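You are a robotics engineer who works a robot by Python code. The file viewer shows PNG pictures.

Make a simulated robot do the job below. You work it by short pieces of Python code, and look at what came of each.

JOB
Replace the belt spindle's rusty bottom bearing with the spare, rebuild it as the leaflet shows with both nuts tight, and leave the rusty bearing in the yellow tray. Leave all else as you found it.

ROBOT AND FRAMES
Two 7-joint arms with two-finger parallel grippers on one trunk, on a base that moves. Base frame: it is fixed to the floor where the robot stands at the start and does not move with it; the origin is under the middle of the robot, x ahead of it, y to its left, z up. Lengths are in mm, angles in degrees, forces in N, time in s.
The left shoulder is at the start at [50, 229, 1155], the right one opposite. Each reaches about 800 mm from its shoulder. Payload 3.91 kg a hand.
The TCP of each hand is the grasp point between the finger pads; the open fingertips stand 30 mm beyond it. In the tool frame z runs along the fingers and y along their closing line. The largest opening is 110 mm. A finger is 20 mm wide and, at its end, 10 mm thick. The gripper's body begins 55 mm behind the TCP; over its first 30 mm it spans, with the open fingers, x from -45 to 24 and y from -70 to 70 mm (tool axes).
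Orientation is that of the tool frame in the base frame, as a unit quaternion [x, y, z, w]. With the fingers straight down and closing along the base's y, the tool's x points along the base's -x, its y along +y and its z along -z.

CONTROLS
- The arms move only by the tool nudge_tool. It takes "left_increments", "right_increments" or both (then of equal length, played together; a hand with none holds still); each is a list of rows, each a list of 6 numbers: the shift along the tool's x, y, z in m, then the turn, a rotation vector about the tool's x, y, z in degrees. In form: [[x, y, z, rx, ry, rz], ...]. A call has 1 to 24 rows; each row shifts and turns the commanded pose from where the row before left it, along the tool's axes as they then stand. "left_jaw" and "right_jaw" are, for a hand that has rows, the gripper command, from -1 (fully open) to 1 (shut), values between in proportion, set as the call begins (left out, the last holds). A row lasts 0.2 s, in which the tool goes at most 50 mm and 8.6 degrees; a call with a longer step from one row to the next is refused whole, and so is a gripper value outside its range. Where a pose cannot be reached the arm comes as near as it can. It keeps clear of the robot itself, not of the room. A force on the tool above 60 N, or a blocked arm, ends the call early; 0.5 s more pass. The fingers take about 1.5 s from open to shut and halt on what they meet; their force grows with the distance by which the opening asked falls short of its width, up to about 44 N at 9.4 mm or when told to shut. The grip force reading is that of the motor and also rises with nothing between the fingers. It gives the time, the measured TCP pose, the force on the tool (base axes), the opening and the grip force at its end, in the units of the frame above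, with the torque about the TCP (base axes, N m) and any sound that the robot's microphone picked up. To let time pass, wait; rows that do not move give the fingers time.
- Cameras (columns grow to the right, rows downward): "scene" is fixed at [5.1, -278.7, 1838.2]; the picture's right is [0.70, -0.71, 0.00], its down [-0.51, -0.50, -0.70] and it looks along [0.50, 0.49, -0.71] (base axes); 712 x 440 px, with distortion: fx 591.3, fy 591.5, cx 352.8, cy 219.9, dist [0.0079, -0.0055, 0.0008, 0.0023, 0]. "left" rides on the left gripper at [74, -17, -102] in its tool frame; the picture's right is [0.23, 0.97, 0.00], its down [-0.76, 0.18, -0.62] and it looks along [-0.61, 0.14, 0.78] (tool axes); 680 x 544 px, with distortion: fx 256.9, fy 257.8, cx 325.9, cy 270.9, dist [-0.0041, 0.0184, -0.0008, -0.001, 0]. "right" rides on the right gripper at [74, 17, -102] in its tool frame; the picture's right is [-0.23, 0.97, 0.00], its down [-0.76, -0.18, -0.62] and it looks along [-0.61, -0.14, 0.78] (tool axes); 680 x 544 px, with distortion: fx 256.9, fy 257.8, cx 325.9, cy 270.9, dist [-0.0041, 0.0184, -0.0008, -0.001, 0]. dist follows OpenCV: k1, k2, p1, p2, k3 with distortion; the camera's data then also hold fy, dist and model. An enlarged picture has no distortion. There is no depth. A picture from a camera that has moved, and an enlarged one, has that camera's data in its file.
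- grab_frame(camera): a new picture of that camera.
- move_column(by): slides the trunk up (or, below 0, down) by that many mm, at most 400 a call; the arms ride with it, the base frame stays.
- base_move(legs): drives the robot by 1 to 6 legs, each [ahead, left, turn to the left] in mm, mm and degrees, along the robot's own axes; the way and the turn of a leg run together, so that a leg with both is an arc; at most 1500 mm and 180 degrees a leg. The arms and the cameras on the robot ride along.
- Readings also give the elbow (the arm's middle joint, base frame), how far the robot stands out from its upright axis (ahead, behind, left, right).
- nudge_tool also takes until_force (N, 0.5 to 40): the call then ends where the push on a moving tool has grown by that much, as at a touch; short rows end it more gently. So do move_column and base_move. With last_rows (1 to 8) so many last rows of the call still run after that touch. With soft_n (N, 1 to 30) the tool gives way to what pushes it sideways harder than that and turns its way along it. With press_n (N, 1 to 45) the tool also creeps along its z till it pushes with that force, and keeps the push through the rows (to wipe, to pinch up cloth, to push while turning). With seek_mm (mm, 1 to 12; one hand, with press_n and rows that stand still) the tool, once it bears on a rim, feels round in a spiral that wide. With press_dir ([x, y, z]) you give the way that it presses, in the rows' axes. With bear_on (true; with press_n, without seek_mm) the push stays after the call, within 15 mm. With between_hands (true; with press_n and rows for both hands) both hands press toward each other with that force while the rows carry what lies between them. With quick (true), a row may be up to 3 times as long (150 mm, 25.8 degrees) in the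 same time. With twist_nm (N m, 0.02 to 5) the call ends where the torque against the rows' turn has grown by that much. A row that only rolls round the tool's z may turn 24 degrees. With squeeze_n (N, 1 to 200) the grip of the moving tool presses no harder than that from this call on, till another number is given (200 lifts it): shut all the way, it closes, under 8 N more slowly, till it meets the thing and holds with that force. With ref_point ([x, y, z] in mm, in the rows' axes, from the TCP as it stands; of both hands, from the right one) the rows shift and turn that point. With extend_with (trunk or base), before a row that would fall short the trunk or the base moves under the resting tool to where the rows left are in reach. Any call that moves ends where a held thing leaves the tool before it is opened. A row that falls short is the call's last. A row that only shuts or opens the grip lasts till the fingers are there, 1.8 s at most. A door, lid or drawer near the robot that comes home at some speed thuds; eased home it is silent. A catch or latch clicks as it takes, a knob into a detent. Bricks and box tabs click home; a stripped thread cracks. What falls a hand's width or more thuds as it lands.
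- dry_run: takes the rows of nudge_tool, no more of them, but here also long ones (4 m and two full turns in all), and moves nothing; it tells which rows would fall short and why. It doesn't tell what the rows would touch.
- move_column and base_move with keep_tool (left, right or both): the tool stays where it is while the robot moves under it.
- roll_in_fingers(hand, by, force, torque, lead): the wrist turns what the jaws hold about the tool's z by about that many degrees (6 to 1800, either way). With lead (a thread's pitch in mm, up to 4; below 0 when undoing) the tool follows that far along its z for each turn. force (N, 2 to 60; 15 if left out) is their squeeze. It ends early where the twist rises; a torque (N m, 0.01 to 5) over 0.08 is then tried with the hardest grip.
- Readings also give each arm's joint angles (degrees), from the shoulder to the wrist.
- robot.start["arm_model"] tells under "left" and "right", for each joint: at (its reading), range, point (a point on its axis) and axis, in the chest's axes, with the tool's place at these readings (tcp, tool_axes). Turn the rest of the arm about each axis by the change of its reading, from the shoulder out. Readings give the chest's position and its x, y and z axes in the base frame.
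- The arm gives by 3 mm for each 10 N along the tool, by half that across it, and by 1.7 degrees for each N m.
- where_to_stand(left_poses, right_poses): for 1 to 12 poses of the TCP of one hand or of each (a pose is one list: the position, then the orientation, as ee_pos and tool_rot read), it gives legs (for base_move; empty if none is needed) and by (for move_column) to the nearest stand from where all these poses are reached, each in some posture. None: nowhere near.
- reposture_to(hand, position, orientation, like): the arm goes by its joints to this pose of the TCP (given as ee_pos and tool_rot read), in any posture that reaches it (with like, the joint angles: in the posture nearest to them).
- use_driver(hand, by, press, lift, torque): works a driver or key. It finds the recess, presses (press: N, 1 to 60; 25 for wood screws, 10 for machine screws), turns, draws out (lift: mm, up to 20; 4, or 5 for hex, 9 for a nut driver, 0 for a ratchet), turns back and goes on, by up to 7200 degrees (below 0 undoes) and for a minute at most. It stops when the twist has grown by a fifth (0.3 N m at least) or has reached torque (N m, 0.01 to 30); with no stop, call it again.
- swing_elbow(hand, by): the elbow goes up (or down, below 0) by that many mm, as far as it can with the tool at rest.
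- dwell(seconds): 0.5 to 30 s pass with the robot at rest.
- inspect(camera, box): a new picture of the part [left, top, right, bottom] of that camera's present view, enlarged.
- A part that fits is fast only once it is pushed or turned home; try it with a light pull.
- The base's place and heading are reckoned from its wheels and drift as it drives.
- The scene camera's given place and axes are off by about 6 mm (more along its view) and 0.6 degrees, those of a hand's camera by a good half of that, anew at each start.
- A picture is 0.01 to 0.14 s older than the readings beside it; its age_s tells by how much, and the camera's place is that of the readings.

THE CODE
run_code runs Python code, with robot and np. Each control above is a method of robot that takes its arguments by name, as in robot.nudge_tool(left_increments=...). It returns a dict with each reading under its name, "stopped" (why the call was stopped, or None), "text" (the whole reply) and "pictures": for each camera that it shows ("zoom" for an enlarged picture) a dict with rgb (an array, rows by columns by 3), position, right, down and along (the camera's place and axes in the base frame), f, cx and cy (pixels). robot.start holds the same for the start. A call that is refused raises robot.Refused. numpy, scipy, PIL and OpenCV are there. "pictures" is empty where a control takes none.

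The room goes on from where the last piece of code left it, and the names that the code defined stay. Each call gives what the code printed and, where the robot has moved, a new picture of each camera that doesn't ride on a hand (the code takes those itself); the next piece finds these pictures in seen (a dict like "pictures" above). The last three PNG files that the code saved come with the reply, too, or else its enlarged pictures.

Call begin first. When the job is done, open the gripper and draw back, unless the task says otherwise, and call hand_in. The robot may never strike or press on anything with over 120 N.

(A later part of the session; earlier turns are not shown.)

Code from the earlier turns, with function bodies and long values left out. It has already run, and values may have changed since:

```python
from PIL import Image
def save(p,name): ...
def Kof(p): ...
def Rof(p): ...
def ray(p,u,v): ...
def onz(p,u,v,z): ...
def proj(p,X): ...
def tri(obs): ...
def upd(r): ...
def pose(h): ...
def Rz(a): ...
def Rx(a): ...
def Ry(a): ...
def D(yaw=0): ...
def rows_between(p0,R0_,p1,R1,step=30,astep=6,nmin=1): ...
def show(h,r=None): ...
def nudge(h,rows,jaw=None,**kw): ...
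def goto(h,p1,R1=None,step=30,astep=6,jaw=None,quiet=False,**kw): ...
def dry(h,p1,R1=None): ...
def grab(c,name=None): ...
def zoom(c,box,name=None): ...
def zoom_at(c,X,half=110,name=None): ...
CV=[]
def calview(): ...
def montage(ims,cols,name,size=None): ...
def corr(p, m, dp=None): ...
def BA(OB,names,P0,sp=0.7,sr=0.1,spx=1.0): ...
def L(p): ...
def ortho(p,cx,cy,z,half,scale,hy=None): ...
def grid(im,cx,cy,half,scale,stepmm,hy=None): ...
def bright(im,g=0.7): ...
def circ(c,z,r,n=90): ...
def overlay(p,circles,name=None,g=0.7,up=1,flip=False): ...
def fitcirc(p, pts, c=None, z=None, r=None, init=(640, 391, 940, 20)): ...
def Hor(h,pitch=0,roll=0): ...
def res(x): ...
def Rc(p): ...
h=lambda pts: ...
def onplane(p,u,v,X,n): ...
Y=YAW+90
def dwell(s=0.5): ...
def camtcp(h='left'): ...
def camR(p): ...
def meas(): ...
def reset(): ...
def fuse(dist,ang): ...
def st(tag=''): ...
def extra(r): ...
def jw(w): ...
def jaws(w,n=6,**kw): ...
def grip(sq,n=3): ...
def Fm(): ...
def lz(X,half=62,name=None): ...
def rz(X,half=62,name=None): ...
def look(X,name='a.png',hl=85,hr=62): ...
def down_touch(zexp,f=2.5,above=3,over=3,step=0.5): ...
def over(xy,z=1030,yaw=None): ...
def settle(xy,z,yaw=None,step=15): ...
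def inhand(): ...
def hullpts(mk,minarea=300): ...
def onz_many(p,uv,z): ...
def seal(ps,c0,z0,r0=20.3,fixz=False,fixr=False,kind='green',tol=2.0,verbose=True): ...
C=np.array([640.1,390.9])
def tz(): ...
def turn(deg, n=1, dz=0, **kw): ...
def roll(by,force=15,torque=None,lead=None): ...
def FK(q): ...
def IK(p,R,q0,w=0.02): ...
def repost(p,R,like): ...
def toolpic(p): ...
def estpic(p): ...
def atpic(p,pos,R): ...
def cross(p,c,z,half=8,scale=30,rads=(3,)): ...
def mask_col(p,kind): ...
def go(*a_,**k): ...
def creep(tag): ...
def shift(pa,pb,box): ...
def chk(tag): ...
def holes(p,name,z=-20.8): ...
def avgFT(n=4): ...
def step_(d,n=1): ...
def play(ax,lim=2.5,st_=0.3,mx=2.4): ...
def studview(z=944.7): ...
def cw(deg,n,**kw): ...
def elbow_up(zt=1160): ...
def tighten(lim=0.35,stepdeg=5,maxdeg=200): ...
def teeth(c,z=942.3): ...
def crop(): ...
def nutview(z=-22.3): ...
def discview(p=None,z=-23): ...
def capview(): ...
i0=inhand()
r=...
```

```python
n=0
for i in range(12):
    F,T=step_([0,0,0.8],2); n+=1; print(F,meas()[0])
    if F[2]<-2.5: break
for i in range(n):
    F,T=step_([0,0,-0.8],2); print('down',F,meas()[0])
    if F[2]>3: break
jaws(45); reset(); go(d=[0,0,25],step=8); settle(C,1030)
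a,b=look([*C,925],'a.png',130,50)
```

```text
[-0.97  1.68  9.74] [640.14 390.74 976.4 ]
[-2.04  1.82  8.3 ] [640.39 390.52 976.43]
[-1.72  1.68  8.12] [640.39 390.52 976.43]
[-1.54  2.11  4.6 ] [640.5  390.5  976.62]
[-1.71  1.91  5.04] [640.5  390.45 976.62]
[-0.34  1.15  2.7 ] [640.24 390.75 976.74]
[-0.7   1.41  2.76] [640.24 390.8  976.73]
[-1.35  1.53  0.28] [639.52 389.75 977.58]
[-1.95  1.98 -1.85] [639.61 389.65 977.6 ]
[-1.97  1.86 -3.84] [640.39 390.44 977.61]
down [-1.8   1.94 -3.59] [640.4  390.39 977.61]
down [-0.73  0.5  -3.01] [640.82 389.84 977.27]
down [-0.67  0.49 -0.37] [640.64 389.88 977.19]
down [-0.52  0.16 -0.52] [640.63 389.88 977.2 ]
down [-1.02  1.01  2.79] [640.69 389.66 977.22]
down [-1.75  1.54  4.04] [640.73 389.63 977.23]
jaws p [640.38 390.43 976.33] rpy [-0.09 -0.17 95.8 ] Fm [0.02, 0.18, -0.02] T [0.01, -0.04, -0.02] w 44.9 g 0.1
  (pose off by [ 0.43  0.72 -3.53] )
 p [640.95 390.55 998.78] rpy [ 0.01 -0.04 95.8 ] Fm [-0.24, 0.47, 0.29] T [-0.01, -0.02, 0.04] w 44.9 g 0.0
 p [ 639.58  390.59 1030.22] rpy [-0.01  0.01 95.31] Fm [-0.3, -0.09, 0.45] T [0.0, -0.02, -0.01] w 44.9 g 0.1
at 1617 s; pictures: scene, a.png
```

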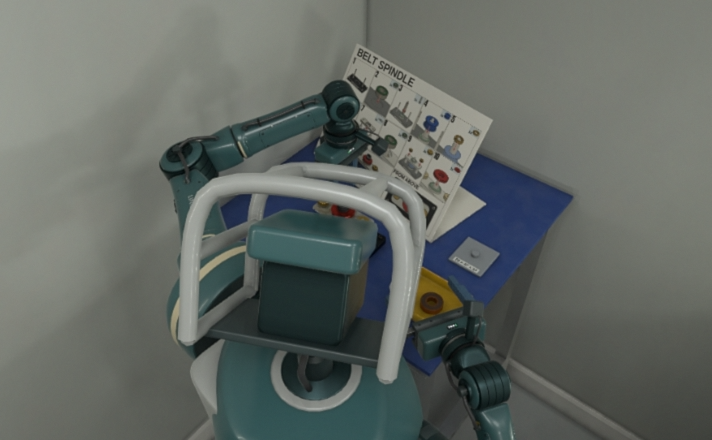

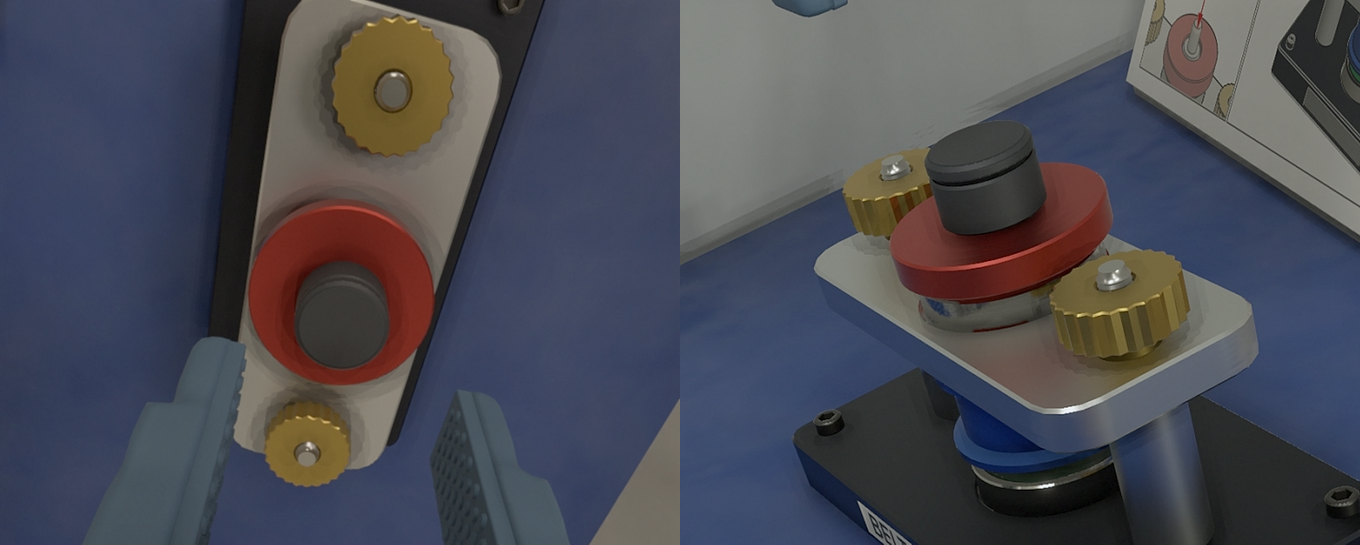

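```python
jaws(110,8)
go([600,390,1070],D(5))
p10,R10=CV[8]['pose']
t=dry('left',p10,R10); print(t)
if 'every row' in t:
    go(p10,R10)
    z=zoom_at('left',[640,385,915],125)
    montage([bright(CV[8]['z']['rgb']),bright(z['rgb'])],2,'a.png')
go([560,330,1090],D(5))
p=L(grab('left','b.png'))
```

```text
jaws p [ 639.58  390.59 1030.22] rpy [-0.01  0.01 95.31] Fm [0.01, -0.09, 0.0] T [-0.01, -0.03, 0.0] w 109.9 g 0.0
 p [ 599.94  389.31 1069.83] rpy [ 0.25 -0.    4.73] Fm [0.2, -0.25, -0.16] T [-0.02, -0.04, -0.01] w 109.9 g 0.1
every row is in reach
 p [ 560.34  295.76 1060.58] rpy [ 0.36 -0.29  5.26] Fm [-0.39, -0.14, -0.25] T [-0.06, 0.01, -0.03] w 109.9 g 0.1
 p [ 560.05  330.13 1089.5 ] rpy [-0.2  -0.08  4.9 ] Fm [-0.03, -0.2, 0.07] T [-0.01, 0.01, 0.0] w 109.9 g 0.1
at 1626 s; pictures: scene, a.png, b.png
```

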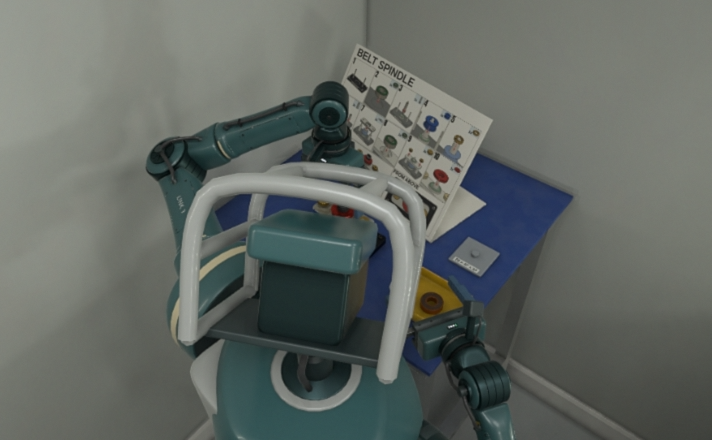

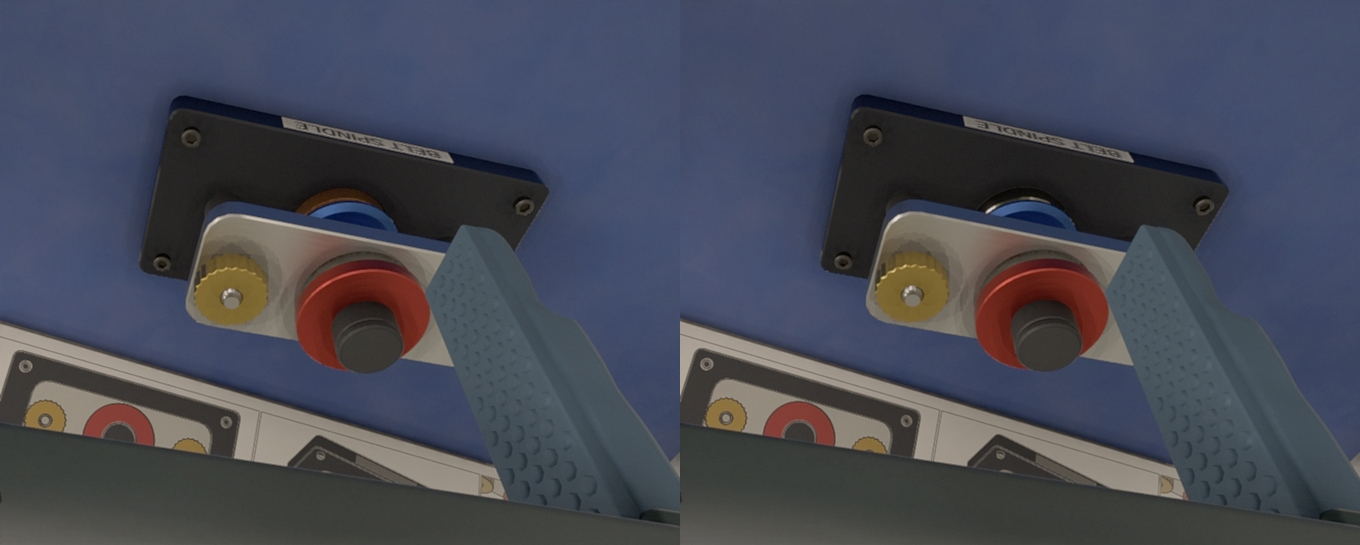

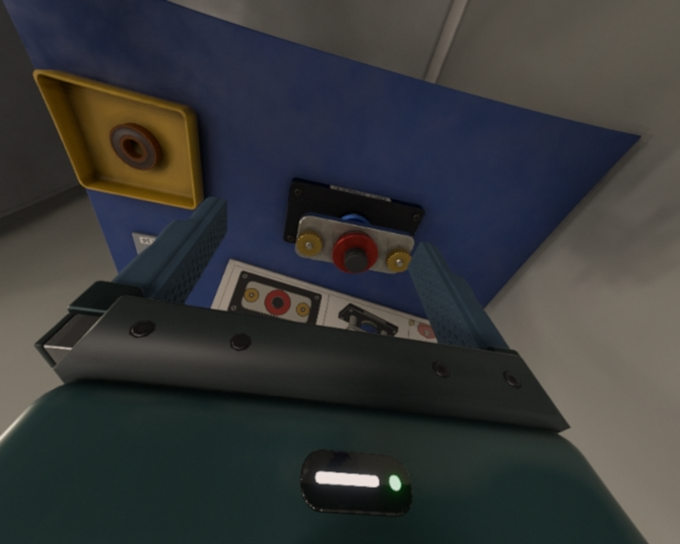

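```python
goto('right',[530,30,1050],Hor(65,8),step=15)
r=upd(robot.base_move(legs=[[-175,0,0]])); extra(r); print(r['robot x, y, heading'],r['left_ee_pos'],r['right_ee_pos'],r['left_gripper_width'],r['right_gripper_width'])
zoom('scene',[290,180,400,275],'a.png'); zoom('scene',[395,220,520,345],'b.png');
```

```text
right p [ 532.5   29.3 1048.8] rpy [   0.01   82.01 -114.89] F [0.8, -0.1, -0.4] T [-0.03, 0.0, -0.04] w 110.1 g 0.1 stop None
[13.3, -0.0, 0.2] [381.1, 328.9, 1089.5] [351.9, 29.2, 1049.1] 109.9 110.1
at 1629 s; pictures: scene, a.png, b.png
```

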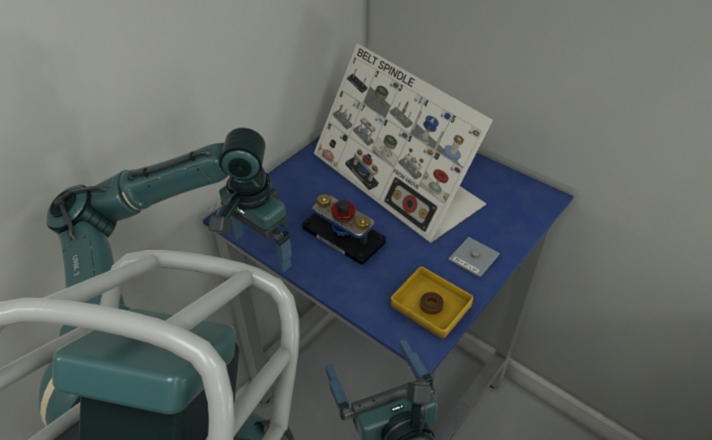

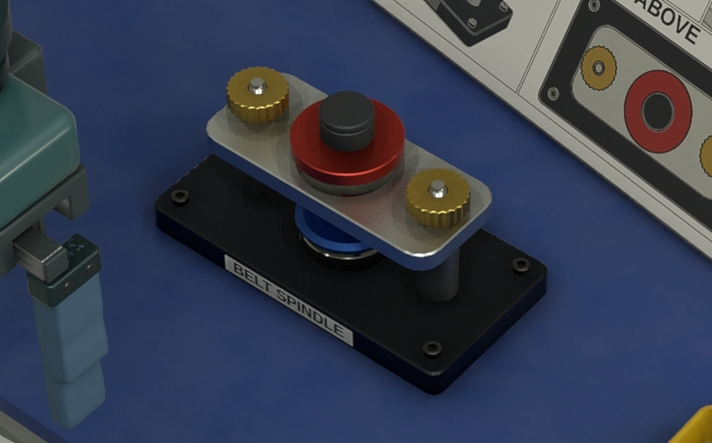

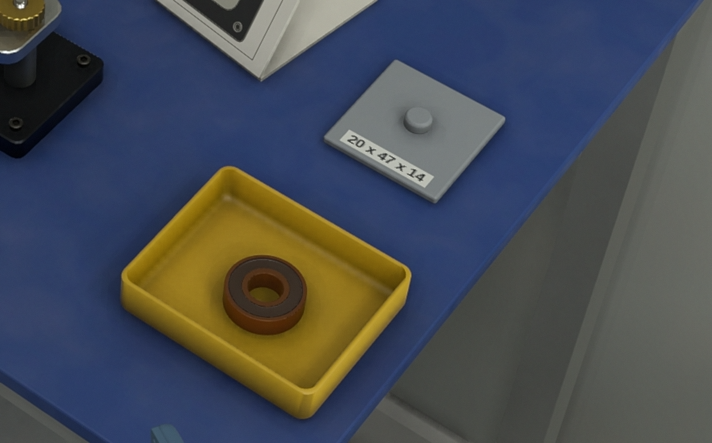

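Request:
hand_in()

```text
Handed in.
```

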